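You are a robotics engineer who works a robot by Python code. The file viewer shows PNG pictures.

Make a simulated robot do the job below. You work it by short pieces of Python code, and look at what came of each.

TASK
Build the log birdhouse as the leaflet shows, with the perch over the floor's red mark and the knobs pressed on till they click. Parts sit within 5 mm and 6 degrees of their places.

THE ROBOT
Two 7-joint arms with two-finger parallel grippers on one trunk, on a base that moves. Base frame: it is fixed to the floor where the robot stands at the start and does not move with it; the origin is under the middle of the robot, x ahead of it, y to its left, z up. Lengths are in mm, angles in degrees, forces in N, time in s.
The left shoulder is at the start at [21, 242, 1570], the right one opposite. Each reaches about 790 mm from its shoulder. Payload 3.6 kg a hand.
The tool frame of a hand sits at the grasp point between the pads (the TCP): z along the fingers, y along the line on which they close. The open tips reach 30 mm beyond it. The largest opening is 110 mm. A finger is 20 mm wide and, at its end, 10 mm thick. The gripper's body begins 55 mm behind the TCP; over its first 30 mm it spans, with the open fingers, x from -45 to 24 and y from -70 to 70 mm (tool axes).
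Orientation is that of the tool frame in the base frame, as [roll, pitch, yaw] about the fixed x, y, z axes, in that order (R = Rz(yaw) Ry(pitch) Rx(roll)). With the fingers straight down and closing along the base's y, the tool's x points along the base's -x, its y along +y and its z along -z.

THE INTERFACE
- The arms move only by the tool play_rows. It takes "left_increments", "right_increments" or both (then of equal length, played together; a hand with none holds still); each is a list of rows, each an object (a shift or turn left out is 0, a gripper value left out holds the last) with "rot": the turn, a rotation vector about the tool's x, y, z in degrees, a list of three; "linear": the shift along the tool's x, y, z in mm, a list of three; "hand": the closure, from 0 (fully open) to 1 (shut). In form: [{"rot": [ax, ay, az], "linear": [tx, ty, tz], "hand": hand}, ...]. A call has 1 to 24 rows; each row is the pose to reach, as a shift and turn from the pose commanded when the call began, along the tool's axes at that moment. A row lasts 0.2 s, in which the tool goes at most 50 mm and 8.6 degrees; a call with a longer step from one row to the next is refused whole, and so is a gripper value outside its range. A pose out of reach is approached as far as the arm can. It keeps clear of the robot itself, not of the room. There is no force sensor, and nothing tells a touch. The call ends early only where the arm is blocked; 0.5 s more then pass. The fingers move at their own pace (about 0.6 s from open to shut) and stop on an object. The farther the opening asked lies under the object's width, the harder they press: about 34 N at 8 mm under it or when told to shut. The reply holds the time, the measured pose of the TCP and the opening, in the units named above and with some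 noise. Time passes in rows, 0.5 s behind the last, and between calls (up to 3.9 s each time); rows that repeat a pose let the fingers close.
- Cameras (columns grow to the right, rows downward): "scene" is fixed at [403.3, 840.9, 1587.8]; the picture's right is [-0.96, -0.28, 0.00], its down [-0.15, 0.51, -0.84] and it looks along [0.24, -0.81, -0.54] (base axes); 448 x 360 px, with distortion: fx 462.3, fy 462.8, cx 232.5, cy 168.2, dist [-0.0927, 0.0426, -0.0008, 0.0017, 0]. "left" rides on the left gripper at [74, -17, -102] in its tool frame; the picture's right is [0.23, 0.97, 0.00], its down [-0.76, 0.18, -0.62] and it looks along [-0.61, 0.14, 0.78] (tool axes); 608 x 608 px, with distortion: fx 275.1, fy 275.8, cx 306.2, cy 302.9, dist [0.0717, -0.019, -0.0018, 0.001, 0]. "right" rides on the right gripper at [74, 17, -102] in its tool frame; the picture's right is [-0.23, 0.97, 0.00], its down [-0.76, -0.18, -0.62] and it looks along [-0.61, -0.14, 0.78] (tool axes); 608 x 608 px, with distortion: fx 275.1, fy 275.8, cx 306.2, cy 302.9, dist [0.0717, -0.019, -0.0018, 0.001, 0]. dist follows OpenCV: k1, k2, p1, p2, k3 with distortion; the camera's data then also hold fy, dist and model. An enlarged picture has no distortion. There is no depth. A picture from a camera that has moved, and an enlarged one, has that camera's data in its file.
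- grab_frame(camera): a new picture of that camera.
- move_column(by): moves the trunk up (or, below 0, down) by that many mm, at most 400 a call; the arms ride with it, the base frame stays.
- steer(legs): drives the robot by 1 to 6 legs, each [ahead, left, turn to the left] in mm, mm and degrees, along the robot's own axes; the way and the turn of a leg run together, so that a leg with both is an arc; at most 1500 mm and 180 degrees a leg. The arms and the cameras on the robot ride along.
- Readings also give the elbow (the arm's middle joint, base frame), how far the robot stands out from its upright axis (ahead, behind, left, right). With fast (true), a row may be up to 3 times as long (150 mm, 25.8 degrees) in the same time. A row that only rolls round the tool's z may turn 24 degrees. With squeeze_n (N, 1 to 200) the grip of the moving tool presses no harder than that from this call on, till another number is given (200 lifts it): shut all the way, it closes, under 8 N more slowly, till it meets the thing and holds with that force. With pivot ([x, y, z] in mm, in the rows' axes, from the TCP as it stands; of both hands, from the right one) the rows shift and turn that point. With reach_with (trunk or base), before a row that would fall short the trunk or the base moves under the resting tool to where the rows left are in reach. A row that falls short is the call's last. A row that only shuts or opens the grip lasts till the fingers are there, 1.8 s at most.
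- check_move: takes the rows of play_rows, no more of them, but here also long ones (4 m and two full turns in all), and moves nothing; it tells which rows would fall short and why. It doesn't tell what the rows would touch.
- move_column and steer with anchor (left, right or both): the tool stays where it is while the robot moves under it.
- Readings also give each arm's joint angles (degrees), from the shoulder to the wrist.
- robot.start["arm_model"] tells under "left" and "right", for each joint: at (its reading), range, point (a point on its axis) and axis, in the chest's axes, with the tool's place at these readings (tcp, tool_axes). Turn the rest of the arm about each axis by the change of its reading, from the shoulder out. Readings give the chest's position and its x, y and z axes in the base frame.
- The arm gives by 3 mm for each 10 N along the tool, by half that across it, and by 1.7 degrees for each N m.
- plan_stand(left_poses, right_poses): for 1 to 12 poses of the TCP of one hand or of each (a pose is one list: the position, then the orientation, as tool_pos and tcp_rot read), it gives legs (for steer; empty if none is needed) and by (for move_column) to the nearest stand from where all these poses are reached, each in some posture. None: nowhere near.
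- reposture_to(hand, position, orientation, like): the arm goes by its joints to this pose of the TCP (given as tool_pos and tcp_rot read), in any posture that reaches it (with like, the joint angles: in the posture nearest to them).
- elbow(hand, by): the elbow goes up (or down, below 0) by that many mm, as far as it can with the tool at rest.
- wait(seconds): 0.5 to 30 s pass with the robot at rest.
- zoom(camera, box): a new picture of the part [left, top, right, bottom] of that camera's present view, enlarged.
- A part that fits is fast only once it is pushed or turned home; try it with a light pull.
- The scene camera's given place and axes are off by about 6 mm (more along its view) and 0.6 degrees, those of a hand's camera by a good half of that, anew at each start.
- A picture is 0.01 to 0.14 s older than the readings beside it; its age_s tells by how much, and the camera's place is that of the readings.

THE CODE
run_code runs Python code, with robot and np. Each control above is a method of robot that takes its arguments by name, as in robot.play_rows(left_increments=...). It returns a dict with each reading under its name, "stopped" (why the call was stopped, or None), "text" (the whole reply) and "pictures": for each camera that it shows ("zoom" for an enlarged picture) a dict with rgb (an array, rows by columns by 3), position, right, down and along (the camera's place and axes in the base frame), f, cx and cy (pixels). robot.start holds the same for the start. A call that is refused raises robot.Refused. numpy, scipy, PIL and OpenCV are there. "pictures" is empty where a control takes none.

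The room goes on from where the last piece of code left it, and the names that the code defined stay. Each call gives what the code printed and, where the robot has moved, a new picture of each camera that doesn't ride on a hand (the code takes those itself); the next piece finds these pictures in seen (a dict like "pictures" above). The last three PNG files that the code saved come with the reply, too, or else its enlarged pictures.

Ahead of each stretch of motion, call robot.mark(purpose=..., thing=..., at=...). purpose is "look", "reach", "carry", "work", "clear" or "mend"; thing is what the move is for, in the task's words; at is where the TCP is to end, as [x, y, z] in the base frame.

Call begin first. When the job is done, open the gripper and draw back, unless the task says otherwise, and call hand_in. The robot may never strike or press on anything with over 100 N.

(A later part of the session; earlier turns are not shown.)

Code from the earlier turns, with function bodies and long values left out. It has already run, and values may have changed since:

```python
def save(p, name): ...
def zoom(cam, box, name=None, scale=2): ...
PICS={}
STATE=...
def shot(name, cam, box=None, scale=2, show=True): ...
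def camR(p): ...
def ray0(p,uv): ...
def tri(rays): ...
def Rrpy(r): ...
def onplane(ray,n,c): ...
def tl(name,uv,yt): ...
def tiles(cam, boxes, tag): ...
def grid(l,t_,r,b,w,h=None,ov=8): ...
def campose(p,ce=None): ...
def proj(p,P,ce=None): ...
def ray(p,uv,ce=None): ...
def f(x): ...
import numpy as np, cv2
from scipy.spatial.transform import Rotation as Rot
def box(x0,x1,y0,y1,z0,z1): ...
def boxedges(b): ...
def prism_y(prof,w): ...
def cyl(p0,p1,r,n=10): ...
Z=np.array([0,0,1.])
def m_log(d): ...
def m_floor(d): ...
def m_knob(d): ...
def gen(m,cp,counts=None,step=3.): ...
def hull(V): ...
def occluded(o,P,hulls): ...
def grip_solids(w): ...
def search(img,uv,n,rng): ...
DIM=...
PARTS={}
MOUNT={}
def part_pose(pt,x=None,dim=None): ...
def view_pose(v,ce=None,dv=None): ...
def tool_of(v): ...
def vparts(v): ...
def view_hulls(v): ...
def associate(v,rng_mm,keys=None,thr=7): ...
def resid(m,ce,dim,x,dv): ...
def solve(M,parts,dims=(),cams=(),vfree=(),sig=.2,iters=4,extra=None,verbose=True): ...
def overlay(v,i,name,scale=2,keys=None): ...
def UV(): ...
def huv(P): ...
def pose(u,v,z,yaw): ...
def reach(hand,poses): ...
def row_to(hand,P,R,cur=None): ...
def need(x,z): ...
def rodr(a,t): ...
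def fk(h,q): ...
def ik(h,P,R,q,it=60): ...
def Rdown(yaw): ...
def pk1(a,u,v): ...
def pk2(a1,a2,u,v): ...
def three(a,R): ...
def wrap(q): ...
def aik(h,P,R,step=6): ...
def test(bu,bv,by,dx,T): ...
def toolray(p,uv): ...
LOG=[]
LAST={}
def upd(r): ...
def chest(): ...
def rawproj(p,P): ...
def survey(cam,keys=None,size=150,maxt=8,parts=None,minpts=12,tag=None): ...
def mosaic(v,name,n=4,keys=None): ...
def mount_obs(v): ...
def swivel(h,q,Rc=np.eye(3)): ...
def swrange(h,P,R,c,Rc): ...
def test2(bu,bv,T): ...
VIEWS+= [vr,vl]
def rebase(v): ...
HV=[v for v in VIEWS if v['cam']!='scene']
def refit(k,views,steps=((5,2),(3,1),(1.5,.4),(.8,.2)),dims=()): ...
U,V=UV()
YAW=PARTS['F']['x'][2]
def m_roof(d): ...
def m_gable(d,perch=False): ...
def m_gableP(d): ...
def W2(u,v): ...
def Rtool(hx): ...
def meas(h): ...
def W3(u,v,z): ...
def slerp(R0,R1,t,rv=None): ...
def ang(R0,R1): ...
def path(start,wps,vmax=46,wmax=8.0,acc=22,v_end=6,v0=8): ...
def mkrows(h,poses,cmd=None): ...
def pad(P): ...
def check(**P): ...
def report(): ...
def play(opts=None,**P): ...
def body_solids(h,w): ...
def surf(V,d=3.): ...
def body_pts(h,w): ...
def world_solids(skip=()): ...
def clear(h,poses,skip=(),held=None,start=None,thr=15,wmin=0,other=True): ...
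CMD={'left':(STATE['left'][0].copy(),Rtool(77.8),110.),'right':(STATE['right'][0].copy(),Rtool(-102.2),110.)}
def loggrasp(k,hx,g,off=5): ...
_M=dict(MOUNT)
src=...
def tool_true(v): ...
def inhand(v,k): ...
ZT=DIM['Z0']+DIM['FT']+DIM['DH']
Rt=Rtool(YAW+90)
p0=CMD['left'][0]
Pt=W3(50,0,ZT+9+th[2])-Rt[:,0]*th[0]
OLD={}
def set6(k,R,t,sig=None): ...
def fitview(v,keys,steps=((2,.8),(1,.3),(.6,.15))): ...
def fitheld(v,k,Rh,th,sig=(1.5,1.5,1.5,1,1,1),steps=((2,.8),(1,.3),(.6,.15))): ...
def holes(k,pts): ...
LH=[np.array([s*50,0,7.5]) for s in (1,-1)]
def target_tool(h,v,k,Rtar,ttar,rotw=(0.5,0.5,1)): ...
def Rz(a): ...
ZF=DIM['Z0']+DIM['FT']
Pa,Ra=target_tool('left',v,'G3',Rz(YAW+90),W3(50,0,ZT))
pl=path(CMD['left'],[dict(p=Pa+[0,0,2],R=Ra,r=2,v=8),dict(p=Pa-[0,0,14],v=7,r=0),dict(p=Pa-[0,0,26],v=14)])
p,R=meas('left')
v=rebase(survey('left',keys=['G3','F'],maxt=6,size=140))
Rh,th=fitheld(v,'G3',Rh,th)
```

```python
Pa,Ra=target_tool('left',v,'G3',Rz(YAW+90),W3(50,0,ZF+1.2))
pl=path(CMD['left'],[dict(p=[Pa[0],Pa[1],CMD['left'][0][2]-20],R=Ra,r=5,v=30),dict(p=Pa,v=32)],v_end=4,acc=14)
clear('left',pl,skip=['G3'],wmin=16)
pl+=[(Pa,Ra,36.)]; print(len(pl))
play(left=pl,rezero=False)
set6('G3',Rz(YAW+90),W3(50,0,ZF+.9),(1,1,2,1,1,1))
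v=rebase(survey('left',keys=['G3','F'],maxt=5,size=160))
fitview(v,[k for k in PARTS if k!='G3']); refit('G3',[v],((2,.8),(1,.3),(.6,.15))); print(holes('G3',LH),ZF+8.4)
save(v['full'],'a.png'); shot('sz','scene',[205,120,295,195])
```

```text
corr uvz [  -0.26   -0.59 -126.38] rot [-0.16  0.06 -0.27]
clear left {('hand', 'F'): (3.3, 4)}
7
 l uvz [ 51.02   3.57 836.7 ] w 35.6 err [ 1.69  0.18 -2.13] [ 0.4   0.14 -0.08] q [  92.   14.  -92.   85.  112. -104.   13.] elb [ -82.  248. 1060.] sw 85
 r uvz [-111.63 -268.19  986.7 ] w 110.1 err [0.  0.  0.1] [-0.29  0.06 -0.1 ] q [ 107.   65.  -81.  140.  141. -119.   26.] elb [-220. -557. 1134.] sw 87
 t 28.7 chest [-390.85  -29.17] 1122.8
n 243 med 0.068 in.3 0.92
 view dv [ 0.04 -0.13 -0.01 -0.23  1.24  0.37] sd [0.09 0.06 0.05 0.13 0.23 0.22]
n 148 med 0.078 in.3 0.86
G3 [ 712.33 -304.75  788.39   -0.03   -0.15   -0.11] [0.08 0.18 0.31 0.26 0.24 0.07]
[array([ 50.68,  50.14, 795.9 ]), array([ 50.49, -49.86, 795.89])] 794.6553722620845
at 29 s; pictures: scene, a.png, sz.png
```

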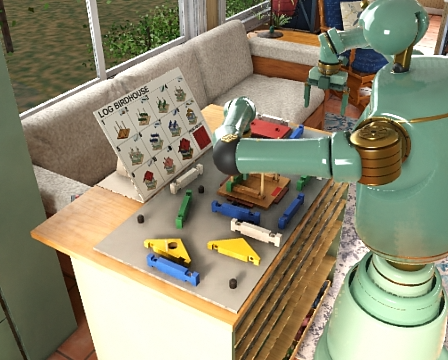

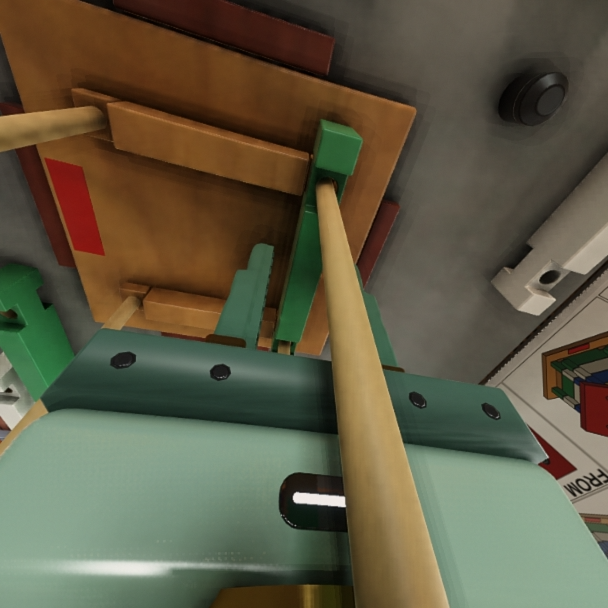

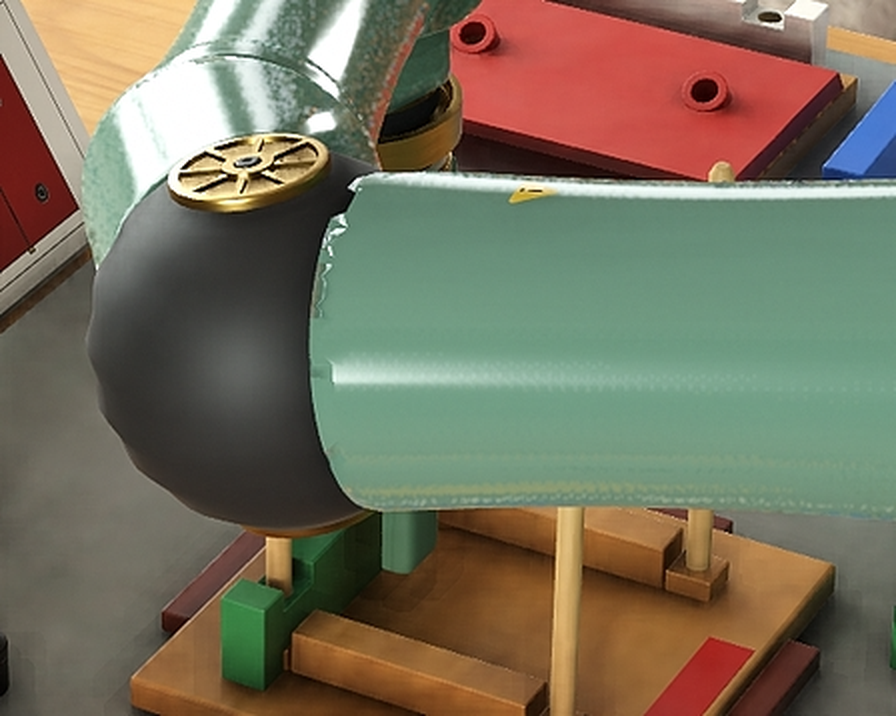

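```python
lib5=r'''
def rez(h): CMD[h]=(STATE[h][0].copy(),CMD[h][1],CMD[h][2])
def ok(t): return 'every row is in reach' in t
def safe(best,lim=2.5,ign=()):
    bad={k:v for k,v in best.items() if v[0]<lim and k not in ign}
    if bad: print('UNSAFE',bad)
    return not bad
def leave(h,Pn,Rn,w,thing,zc=None,via=(),go=True,open_first=None,skip=()):
    p0,R0,w0=CMD[h]; zc=zc or ZT+30+22; pl=[]
    if open_first: w0=open_first; pl=[(p0,R0,w0)]
    wp=[dict(p=[p0[0],p0[1],zc],r=22)]+list(via)
    d=Pn-p0; d[2]=0; L=np.linalg.norm(d)
    if not via and Pn[2]<zc-30 and L>130: wp.append(dict(p=[*(p0+d*min(.75,max(.5,150/L)))[:2],zc-5],R=slerp(R0,Rn,.7),w=w,r=70))
    wp.append(dict(p=Pn,R=Rn,w=w))
    pl+=path((p0,R0,w0),wp,v_end=10)
    b=clear(h,pl,skip=skip,start=(p0,R0,w0)); t=check(**{h:pl})
    if go and ok(t) and safe(b):
        robot.mark(purpose='clear',thing=thing,at=np.round(Pn).tolist()); return play(**{h:pl})
    return pl
def look(h,keys,ref=None,maxt=5,size=160):
    v=rebase(survey(h,keys=keys,maxt=maxt,size=size)); fitview(v,ref or [k for k in PARTS if not PARTS[k].get('off') and not PARTS[k].get('held')]); return v
def reach_log(h,k,hx,g,thing,w=38,go=True,off=5):
    v=look(h,[k],maxt=3,size=190); x0=PARTS[k]['x'].copy(); refit(k,[v],((1.5,.5),(.8,.2))); print(' moved',PARTS[k]['x']-x0)
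    Pg,Rg=loggrasp(k,hx,g,off); R,t=tool_true(v); p0=CMD[h][0]; Pc=p0+Pg-t
    wp=[dict(p=Pc+[0,0,min(34,p0[2]-Pc[2]-8)],R=Rg,w=w,r=14),dict(p=Pc,v=20)]
    pl=path(CMD[h],wp); b=clear(h,pl); t=check(**{h:pl})
    if go and ok(t) and safe(b):
        robot.mark(purpose='reach',thing=thing,at=Pg.round().tolist()); play(**{h:pl})
        G[h]=dict(k=k,thing=thing,Rh=Rg.T@part_pose(PARTS[k])[0],th=np.array([-off,0,DIM['H']-g+30+.7])); return True
    return False
def slotR(h,hx):
    Rt=Rtool(hx); return Rt,Rt@G[h]['Rh']
def carry_log(h,u,v_,hx,via=(),go=True):
    g=G[h]; k=g['k']; Rt,Rp=slotR(h,hx); p0,R0,w0=CMD[h]
    Pt=W3(u,v_,ZT+9)-Rt@g['th']; d=Pt-p0; d[2]=0; L=np.linalg.norm(d)
    if via: wp=list(via)
    elif L>230: wp=[dict(p=p0+[0,0,70],r=35),dict(p=[*(p0+d*(1-150/L))[:2],Pt[2]+10],R=slerp(R0,Rt,.6),r=70)]
    else: wp=[dict(p=[p0[0],p0[1],Pt[2]+10],R=slerp(R0,Rt,0),r=45)]
    pl=[(p0,R0,0.)]+path((p0,R0,0.),wp+[dict(p=Pt,R=Rt)])
    b=clear(h,pl[1:],skip=[k],held=(k,g['Rh'],g['th']),wmin=16); t=check(**{h:pl})
    if go and ok(t) and safe(b,ign=[('held','table')]):
        robot.mark(purpose='carry',thing=g['thing'],at=Pt.round().tolist()); play(**{h:pl})
        g.update(u=u,v=v_,Rp=Rp); return measure_held(h)
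    return pl
def measure_held(h,keys=('F',),maxt=6,pts=None,sig=(1,1,.7,1,1,1)):
    g=G[h]; k=g['k']; p,R=meas(h); set6(k,R@g['Rh'],p+R@g['th']); PARTS[k]['held']=True
    v=look(h,[k,*keys],maxt=maxt,size=150); g['Rh2'],g['th2']=fitheld(v,k,g['Rh'],g['th'],sig=sig); PARTS[k]['held']=True
    print(' holes',holes(k,pts or LH)); g['view']=v; return v
def insert_log(h,zb,go=True,wopen=36,tol=4):
    g=G[h]; k=g['k']; v=g['view']
    Pa,Ra=target_tool(h,v,k,g['Rp'],W3(g['u'],g['v'],ZT))
    if np.linalg.norm((Pa-CMD[h][0])[:2])>tol: print('large correction'); return False
    Pb=Pa+[0,0,zb+1-ZT]
    pl=path(CMD[h],[dict(p=Pa+[0,0,1],R=Ra,r=2,v=9),dict(p=Pa-[0,0,14],v=8,r=0),dict(p=Pb,v=32)],v_end=4,acc=14)
    b=clear(h,pl,skip=[k],wmin=16); t=check(**{h:pl})
    if go and ok(t) and safe(b,1.5):
        robot.mark(purpose='carry',thing=g['thing'],at=Pb.round().tolist()); r=play(rezero=False,**{h:pl})
        if not r: return False
        set6(k,g['Rp'],W3(g['u'],g['v'],zb),(1,1,2,1,1,1)); PARTS[k]['held']=True
        v=look(h,[k,'F'],maxt=4,size=170); refit(k,[v],((2,.8),(1,.3),(.6,.15))); print(' seated',holes(k,[np.array([s*50,0,0]) for s in (1,-1)]),'want',round(zb,1))
        g['seatview']=v; PARTS[k].pop('held'); rez(h); return True
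    return False
'''
G={}; exec(lib5); open('lib5.py','w').write(lib5); rez('left'); rez('right')
set6('G3',Rz(YAW+90),W3(50.4,0.1,ZF+.9))
Pn,Rn=loggrasp('G4',98,20)
leave('left',Pn+[0,0,55],Rn,38,'green log')
reach_log('right','G2',-103,12,'green log')
```

```text
clear left {('hand', 'G3'): (9.5, 1), ('hand', 'F'): (3.9, 1)}
check 11 rows: every row is in reach
 l uvz [115.   210.82 875.  ] w 37.8 err [-1.24 -1.48  3.9 ] [ 0.1   0.01 -0.2 ] q [  96.   38.  -89.   82.  118. -106.    8.] elb [-125.  370. 1089.] sw 88
 r uvz [-111.63 -268.19  986.6 ] w 110.1 err [ 0.   0.  -0.1] [-0.29  0.06 -0.1 ] q [ 107.   65.  -81.  140.  141. -119.   26.] elb [-217. -559. 1132.] sw 87
 t 31.9 chest [-390.77  -29.05] 1122.8
n 387 med 0.106 in.3 0.83
 view dv [ 0.06 -0.05 -0.01 -0.22 -0.23  1.36] sd [0.1  0.09 0.04 0.45 0.53 0.34]
n 217 med 0.164 in.3 0.69
G2 [ 524.37 -534.08   77.32] [0.07 0.07 0.08]
 moved [ 0.1  -0.04  0.01]
clear right {('hand', 'G2'): (10.9, 5)}
check 6 rows: every row is in reach
 l uvz [115.31 210.38 874.9 ] w 37.8 err [ 0.2 -0.5 -0.1] [ 0.08  0.11 -0.2 ] q [  96.   38.  -89.   82.  118. -106.    8.] elb [-125.  366. 1090.] sw 88
 r uvz [ -79.65 -272.96  823.  ] w 37.7 err [ 0.9  -2.96  0.26] [-0.43 -0.11 -0.12] q [  77.   61.  -85.  130.  101. -101.   11.] elb [-216. -547. 1044.] sw 89
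 t 34.3 chest [-390.77  -29.05] 1122.8
at 34 s; pictures: scene, 215_zoom.png
```

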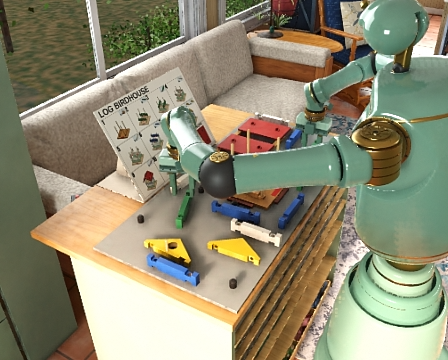

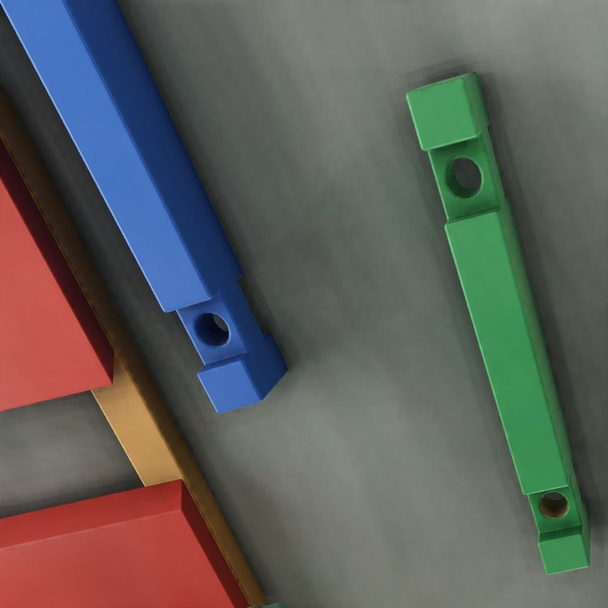

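```python
def grasp_offset(h):
    g=G[h]; v=look(h,[g['k']],maxt=3,size=170); Rh,th=inhand(v,g['k']); print(' log in hand frame',th,np.degrees(Rot.from_matrix(Rh@g['Rh'].T).as_rotvec())); return v,th
v,th=grasp_offset('right'); save(v['full'],'a.png')
```

```text
n 159 med 0.039 in.3 0.95
 view dv [ 0.03 -0.01  0.04  0.17  0.05 -1.82] sd [0.13 0.11 0.06 0.24 0.3  0.34]
 log in hand frame [-7.67  1.91 45.2 ] [-0.21 -0.36 -0.08]
at 34 s; pictures: a.png
```

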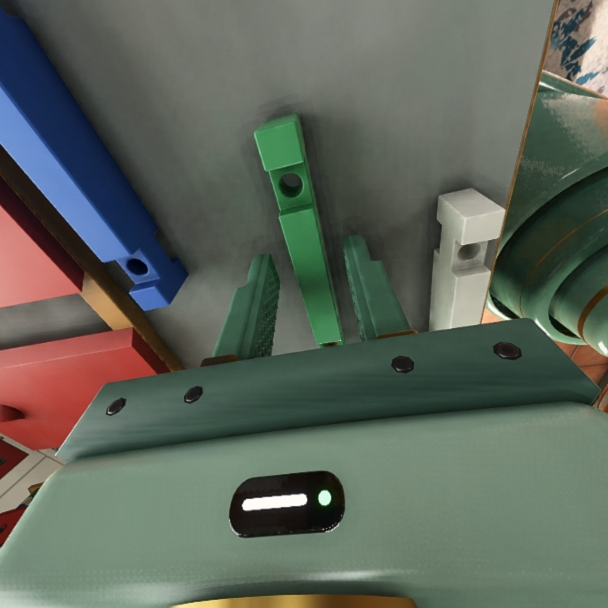

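```python
src=open('lib5.py').read()
src=src.replace("def carry_log(h,u,v_,hx,via=(),go=True):","def carry_log(h,u,v_,hx,via=(),go=True,thm=None):")
src=src.replace("""    Pt=W3(u,v_,ZT+9)-Rt@g['th']; d=Pt-p0""","""    pre=[]
    if thm is not None:
        e=thm-g['th']
        if np.abs(e).max()>1.6: p0=p0+R0@e; pre=[(p0,R0,28.)]
        else: g['th']=np.array([thm[0],0,(thm[2]+g['th'][2])/2])
    Pt=W3(u,v_,ZT+9)-Rt@g['th']; d=Pt-p0""")
src=src.replace("pl=[(p0,R0,0.)]+path((p0,R0,0.),wp+[dict(p=Pt,R=Rt)])\n    b=clear(h,pl[1:],skip=[k],held=(k,g['Rh'],g['th']),wmin=16)","pl=pre+[(p0,R0,0.)]+path((p0,R0,0.),wp+[dict(p=Pt,R=Rt)])\n    b=clear(h,pl[1+len(pre):],skip=[k],held=(k,g['Rh'],g['th']),wmin=16,start=(p0,R0,0.))")
open('lib5.py','w').write(src); exec(src)
v=carry_log('right',-50,0,YAW-90,thm=th)
if isinstance(v,dict): save(v['full'],'a.png'); mosaic(v,'b.png')
```

```text
clear right {('held', 'table'): (7.6, 1), ('held', 'F'): (11.0, 10)}
check 12 rows: every row is in reach
 l uvz [115.38 210.5  874.8 ] w 37.8 err [ 0.3 -0.4 -0.2] [ 0.1   0.01 -0.2 ] q [  96.   38.  -89.   82.  118. -106.    8.] elb [-125.  366. 1090.] sw 88
 r uvz [ -51.65   -5.93 1000.4 ] w 0.0 err [-1.82 -0.54 -0.48] [-0.49  0.11  0.12] q [ 112.   10.  -86.  103.  137. -113.   41.] elb [ -73. -313. 1172.] sw 94
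 t 37.2 chest [-391.31  -28.04] 1123.6
n 758 med 0.139 in.3 0.74
 view dv [ 0.02 -0.11 -0.17 -0.57  1.   -0.09] sd [0.03 0.03 0.02 0.15 0.13 0.17]
n 31 med 0.214 in.3 0.61
 in hand [-6.08 -0.5  48.74] [ 0.   -0.26 -0.01] sd [0.45 0.27 0.66 0.55 0.66 0.47]
 holes [array([-51.42,  50.66, 958.95]), array([-51.49, -49.34, 959.28])]
at 37 s; pictures: scene, a.png, b.png
```

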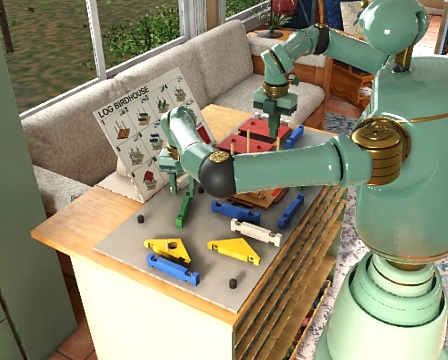

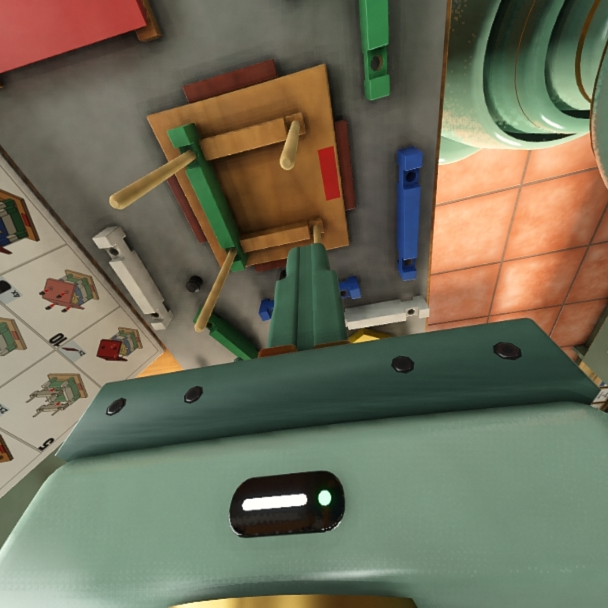

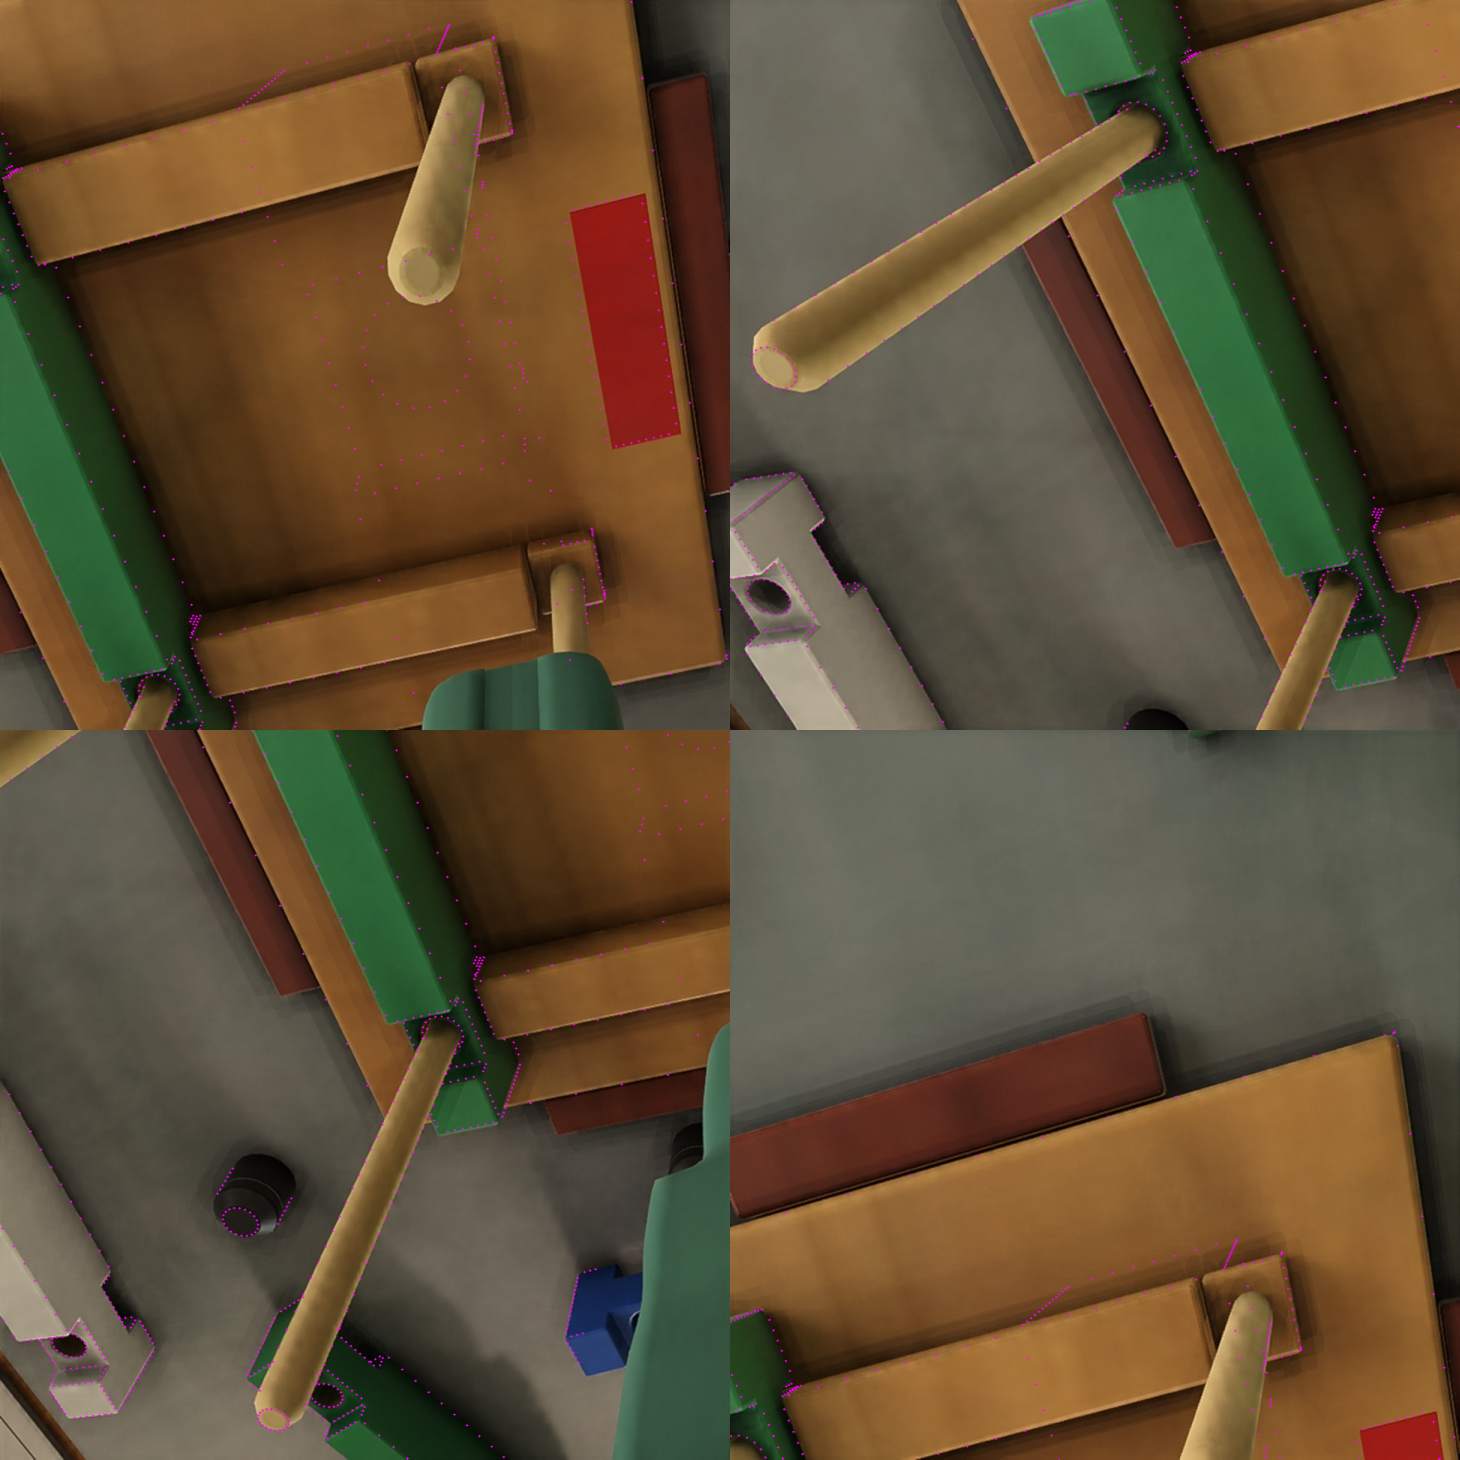

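```python
PARTS['G2']=dict(OLD.pop('G2'))
print([round(l['time'],2) for l in LOG[-9:]])
print(LOG[-1]['text'])
shot('sz','scene',[280,115,355,175])
vs=dict(cam='scene',tiles=[PICS['sz']],tag='Sx',parts=list(PARTS))
overlay(vs,0,'a.png');
```

```text
[16.5, 20.0, 23.1, 25.6, 27.0, 28.7, 31.9, 34.3, 37.2]
time: 37.2
left_tool_pos: [822.5, -114.2, 874.8]
left_tcp_rot: [-180.0, -0.1, 98.4]
left_grip_width: 37.8
left_joint angles: [96.0, 38.2, -88.6, 81.9, 117.8, -105.6, 7.9]
left_elbow: [622.6, 91.7, 1090.3]
right_tool_pos: [611.3, -287.8, 1000.4]
right_tcp_rot: [-180.0, -0.5, -102.8]
right_grip_width: 0.0
right_joint angles: [112.0, 10.4, -86.5, 103.4, 136.9, -113.0, 41.2]
right_elbow: [521.8, -582.5, 1172.0]
right joints allow a turn about the tool's z of: [170.0, -240.0]
trunk travel left (down, up): [-234.0, 529.0]
robot x, y, heading: [189.7, -232.0, -12.2]
stands out: [657.0, 288.0, 498.0, 301.0]
chest position: [275.3, -233.4, 1123.6]
chest axes: [[0.9517, -0.2112, -0.2227], [0.2128, 0.9769, -0.017], [0.2212, -0.0312, 0.9747]]
at 37 s; pictures: sz.png, a.png
```

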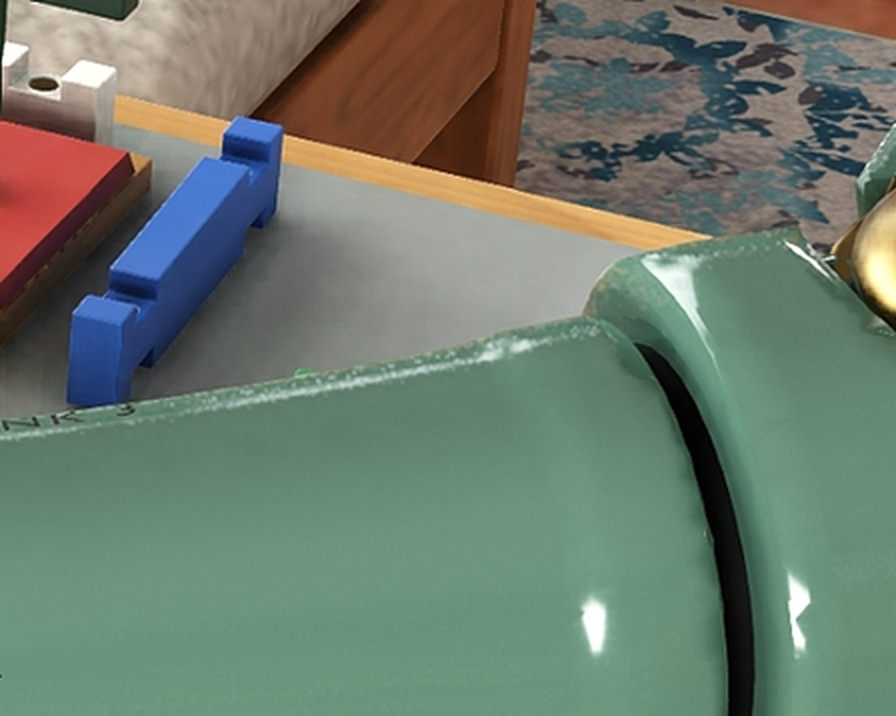

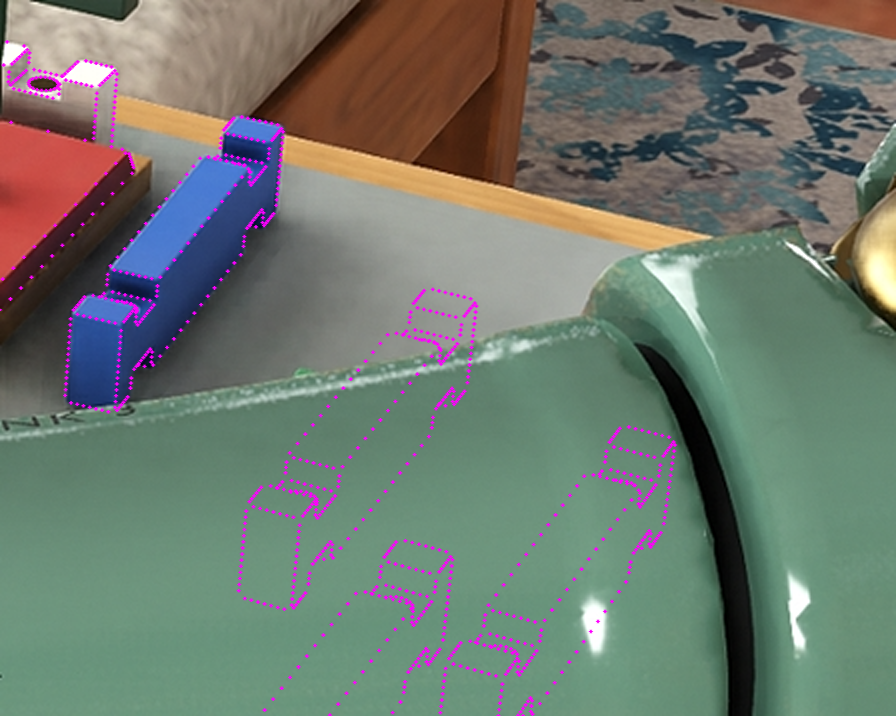

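```python
a=shot('a','right',[150,0,350,200]); b=shot('b','left',None,scale=2)
for p,c in ((a,'right'),(b,'left')): rebase(dict(cam=c,tiles=[p],state=dict(STATE)))
print(huv(onplane(ray(PICS['sz'],(305,370)),Z,792)),huv(onplane(ray(PICS['sz'],(305,370)),Z,806)))
```

```text
[ -51.9  -296.66] [ -59.95 -272.91]
at 37 s; pictures: a.png, b.png
```

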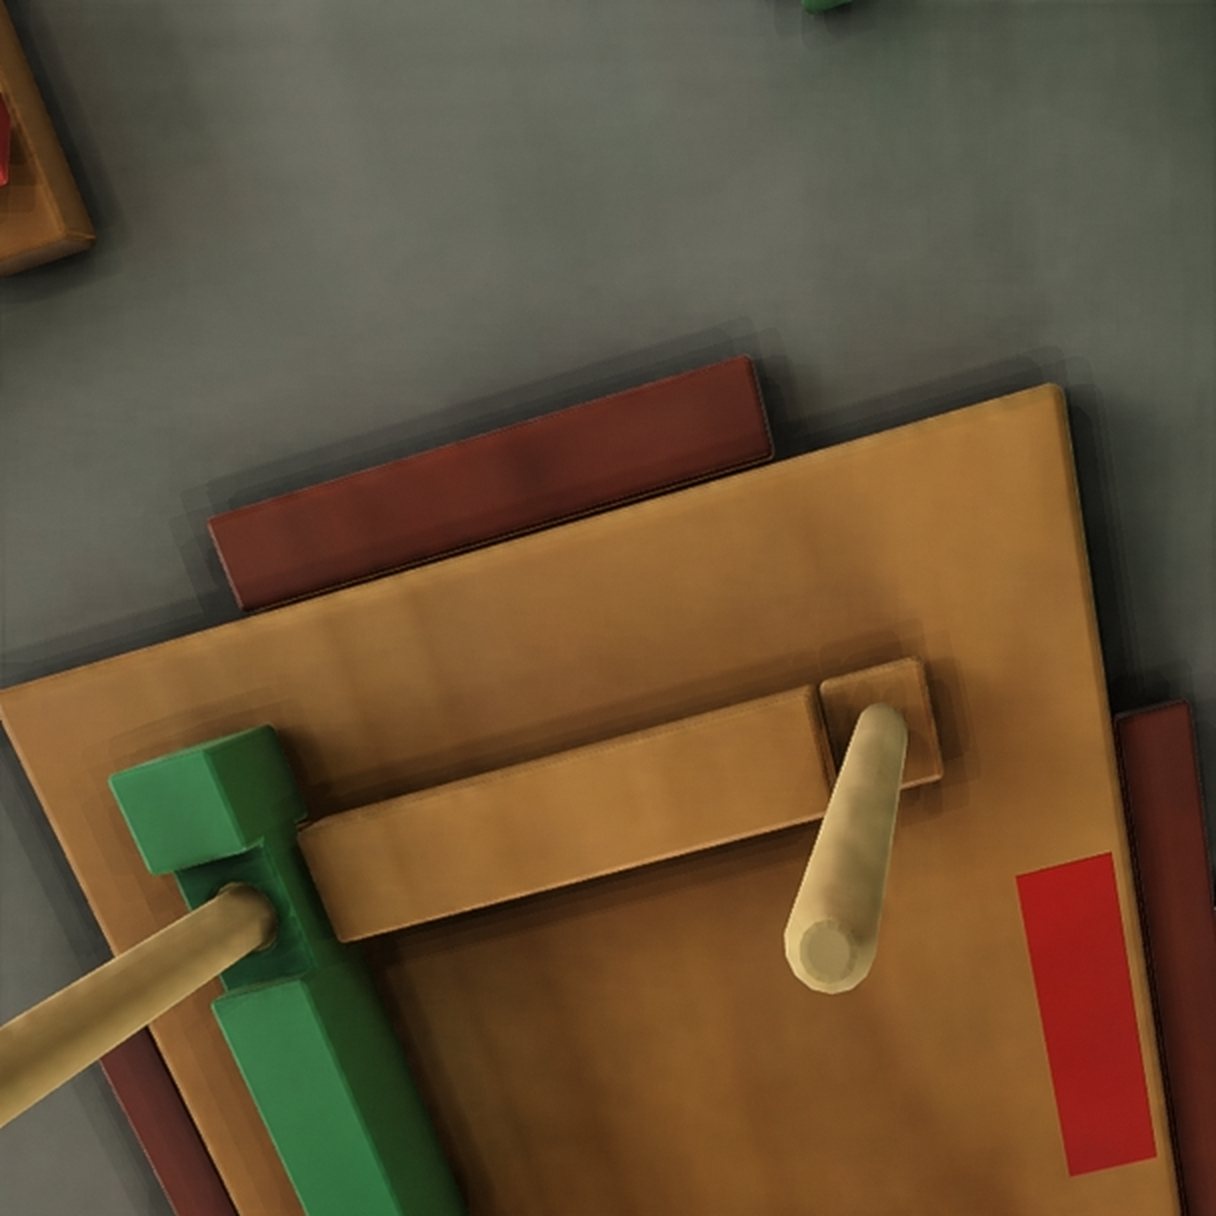

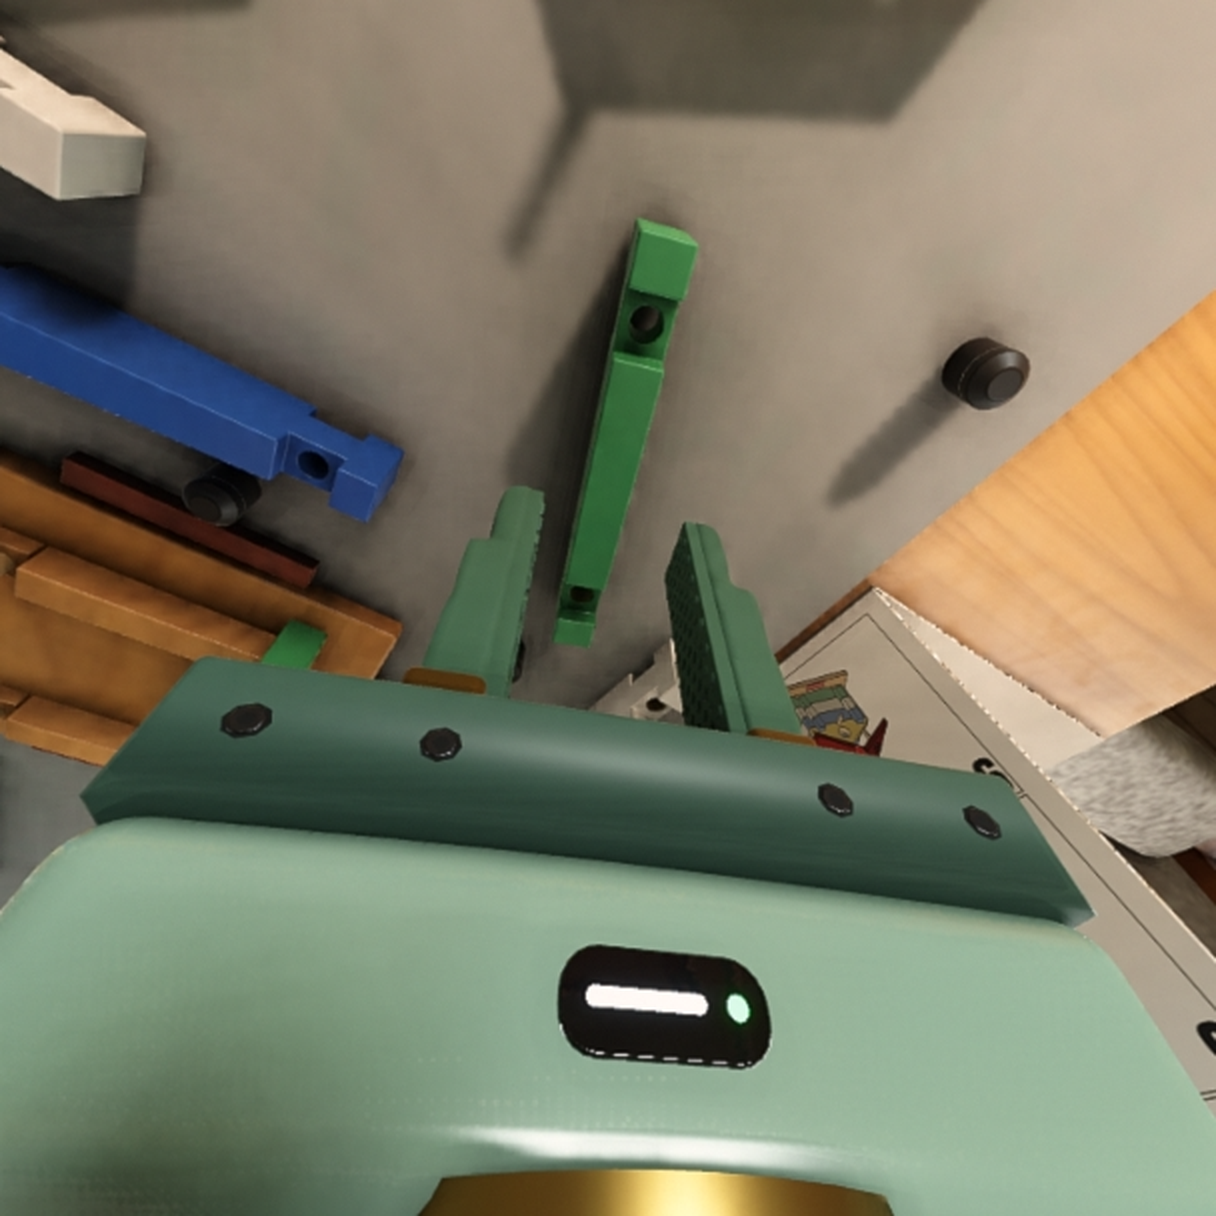

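```python
print(huv(onplane(ray(PICS['a'],(815,10)),Z,792)))
PARTS['G2']['off']=True
Pn,Rn=loggrasp('G1',-103,12); Pn=Pn+[0,0,58]
p0=CMD['right'][0]
pl=path(CMD['right'],[dict(p=[Pn[0],Pn[1],990],R=Rn,w=38,r=60),dict(p=Pn)],v_end=10)
b=clear('right',pl); t=check(right=pl)
if ok(t) and safe(b):
    robot.mark(purpose='reach',thing='green log',at=Pn.round().tolist()); play(right=pl)
v=look('right',['G1']); save(v['full'],'a.png')
```

```text
[ -60.84 -128.21]
clear right {}
check 7 rows: every row is in reach
 l uvz [115.28 210.47 874.8 ] w 37.8 err [ 0.2 -0.4 -0.2] [ 0.08  0.11 -0.2 ] q [  96.   38.  -89.   82.  118. -106.    8.] elb [-125.  366. 1090.] sw 88
 r uvz [-125.89 -129.56  881.9 ] w 38.7 err [-0.6   0.79 -0.2 ] [-0.38 -0.32  0.07] q [  95.   34.  -93.  135.  114. -108.   47.] elb [-105. -431. 1080.] sw 88
 t 39.6 chest [-391.38  -28.16] 1123.3
n 247 med 0.077 in.3 0.94
 view dv [ 0.03  0.02 -0.05  0.06  0.55 -0.18] sd [0.12 0.11 0.04 0.37 0.39 0.36]
at 40 s; pictures: scene, a.png
```

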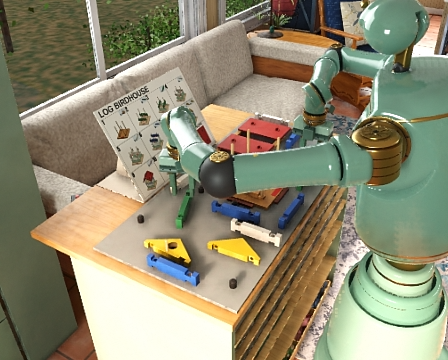

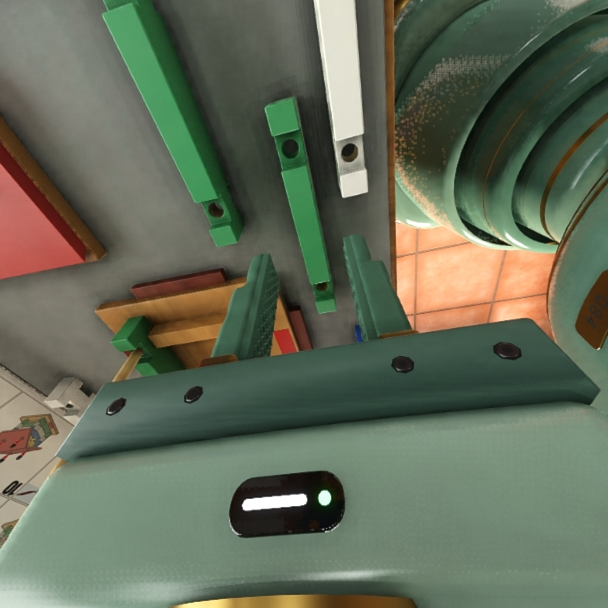

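```python
full=v['full']
def rawray(p,uv):
    xy=cv2.undistortPoints(np.array([[uv]],float),np.array([[p['f'],0,p['cx']],[0,p['fy'],p['cy']],[0,0,1]]),np.array(p['dist'],float))[0,0]
    o,R=campose(p); d=R@np.array([*xy,1]); return o,d/np.linalg.norm(d)
A=onplane(rawray(full,(223,235)),Z,806); B=onplane(rawray(full,(122,10)),Z,806); d=(A-B)/np.linalg.norm(A-B)
PARTS['G2']=dict(model='m_log',x=np.array([*(A-d*65)[:2],np.degrees(np.arctan2(d[1],d[0]))]))
v=look('right',['G2','G1'],ref=['G1','W1','F','R1'],maxt=5); refit('G2',[v],((3,1),(1.5,.4),(.8,.2))); print(huv(PARTS['G2']['x'])); mosaic(v,'b.png')
src=open('lib5.py').read()
src=src.replace("""        robot.mark(purpose='reach',thing=thing,at=Pg.round().tolist()); play(**{h:pl})
        G[h]=dict(k=k,thing=thing,Rh=Rg.T@part_pose(PARTS[k])[0],th=np.array([-off,0,DIM['H']-g+30+.7])); return True""",
"""        robot.mark(purpose='reach',thing=thing,at=Pg.round().tolist()); play(**{h:pl+[(Pc,Rg,0.)]})
        G[h]=dict(k=k,thing=thing,Rh=Rg.T@part_pose(PARTS[k])[0],th=np.array([-off,0,DIM['H']-g+30+.7])); return gripped(h)""")
src+=r'''
def gripped(h):
    g=G[h]; k=g['k']; w=LAST[h+'_grip_width']; print(' width',w)
    if not 13<w<16.5: return False
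    PARTS[k]['held']=True; v=look(h,[k,'F'],maxt=4,size=170); x0=PARTS[k]['x'].copy()
    Rh,th=fitheld(v,k,g['Rh'],g['th'],sig=(2,2,1,1,1,1)); PARTS[k]['held']=True; g['th']=np.array([th[0],0,th[2]]); g['view']=v
    return -8<th[0]<-2
'''
open('lib5.py','w').write(src); exec(src)
print(reach_log('right','G1',-103,13.5,'green log'))
```

```text
n 241 med 0.072 in.3 0.93
 view dv [ 0.04  0.02 -0.05  0.05  0.52 -0.18] sd [0.12 0.11 0.04 0.37 0.39 0.36]
n 142 med 0.07 in.3 0.88
G2 [ 553.24 -475.11   77.82] [0.08 0.09 0.11]
[ -66.36 -201.48]
n 402 med 0.075 in.3 0.9
 view dv [ 0.03  0.01 -0.05  0.01  0.61 -0.15] sd [0.09 0.1  0.04 0.33 0.3  0.18]
n 205 med 0.069 in.3 0.89
G1 [ 513.   -387.59   77.12] [0.06 0.08 0.06]
 moved [-0.02  0.02 -0.01]
clear right {('hand', 'G1'): (11.0, 4), ('hand', 'W1'): (2.7, 3)}
check 4 rows: every row is in reach
 l uvz [115.38 210.5  874.8 ] w 37.8 err [ 0.3 -0.4 -0.2] [ 0.08  0.11 -0.2 ] q [  96.   38.  -89.   82.  118. -106.    8.] elb [-125.  366. 1090.] sw 88
 r uvz [-123.63 -131.81  822.5 ] w 14.8 err [ 1.17 -1.31 -0.23] [-0.43 -0.11 -0.02] q [  85.   34.  -96.  131.  102. -106.   43.] elb [-118. -436. 1031.] sw 85
 t 41.3 chest [-391.29  -28.14] 1123.4
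 width 14.8
n 110 med 0.067 in.3 0.89
 view dv [-0.01  0.02  0.01 -0.33  0.44  0.28] sd [0.13 0.1  0.06 0.25 0.32 0.57]
n 92 med 0.088 in.3 0.8
 in hand [-5.2   0.36 47.59] [-0.21  0.25  0.05] sd [0.23 0.2  0.71 0.47 0.34 0.25]
True
at 41 s; pictures: scene, b.png
```

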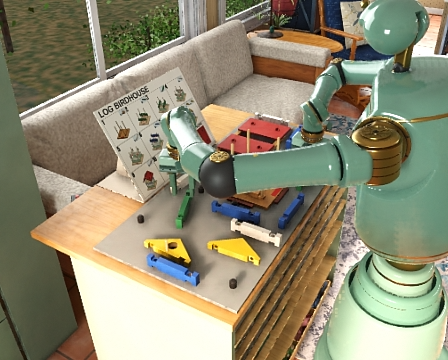

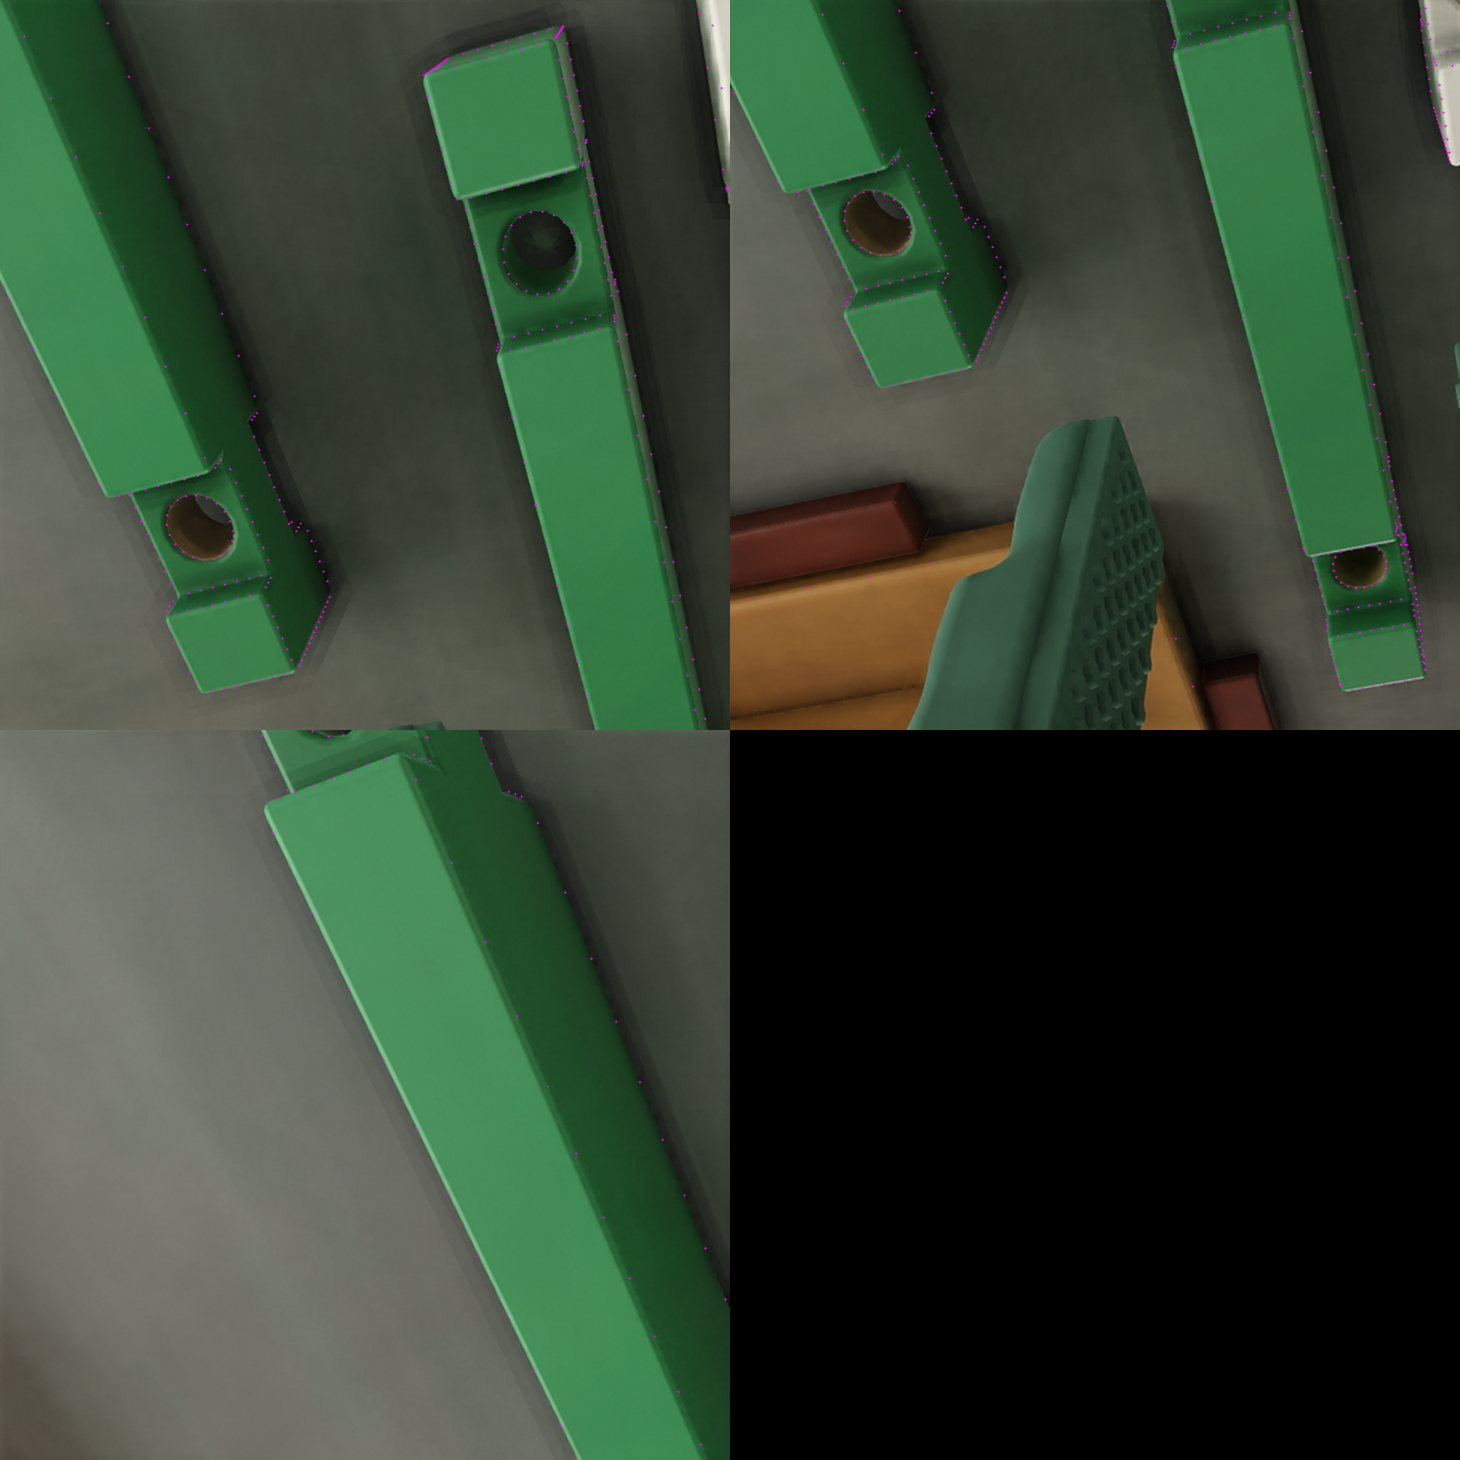

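```python
src=open('lib5.py').read()
src=src.replace("pl=pre+[(p0,R0,0.)]+path((p0,R0,0.),wp+[dict(p=Pt,R=Rt)])\n    b=clear(h,pl[1+len(pre):]","pl=path((p0,R0,0.),wp+[dict(p=Pt,R=Rt)],acc=18)\n    b=clear(h,pl")
src=src.replace("g.update(u=u,v=v_,Rp=Rp); return measure_held(h)","g.update(u=u,v=v_,Rp=Rp)\n        if not 13<LAST[h+'_grip_width']<16.5: print('LOST'); return None\n        return measure_held(h)")
open('lib5.py','w').write(src); exec(src)
v=carry_log('right',-50,0,YAW-90)
if isinstance(v,dict): mosaic(v,'b.png')
```

```text
clear right {('hand', 'W1'): (9.1, 1), ('held', 'table'): (4.2, 1), ('held', 'F'): (11.0, 9)}
check 9 rows: every row is in reach
 l uvz [115.38 210.5  874.8 ] w 37.8 err [ 0.3 -0.4 -0.2] [ 0.08  0.11 -0.2 ] q [  95.   38.  -88.   82.  118. -106.    8.] elb [-125.  366. 1088.] sw 87
 r uvz [-50.37  -1.23 999.3 ] w 14.8 err [ 0.52  3.95 -0.33] [-0.43 -0.11  0.02] q [ 111.   10.  -86.  103.  137. -114.   42.] elb [ -71. -308. 1167.] sw 93
 t 43.7 chest [-391.29  -28.14] 1123.4
n 660 med 0.152 in.3 0.74
 view dv [-0.   -0.04  0.02 -0.53  0.46 -0.11] sd [0.03 0.03 0.02 0.17 0.14 0.18]
n 102 med 0.061 in.3 0.83
 in hand [-5.82  0.3  47.62] [-0.13  0.83  0.11] sd [0.17 0.17 0.55 0.35 0.3  0.14]
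 holes [array([-51.  ,  54.77, 957.98]), array([-51.12, -45.21, 960.12])]
at 44 s; pictures: scene, b.png
```

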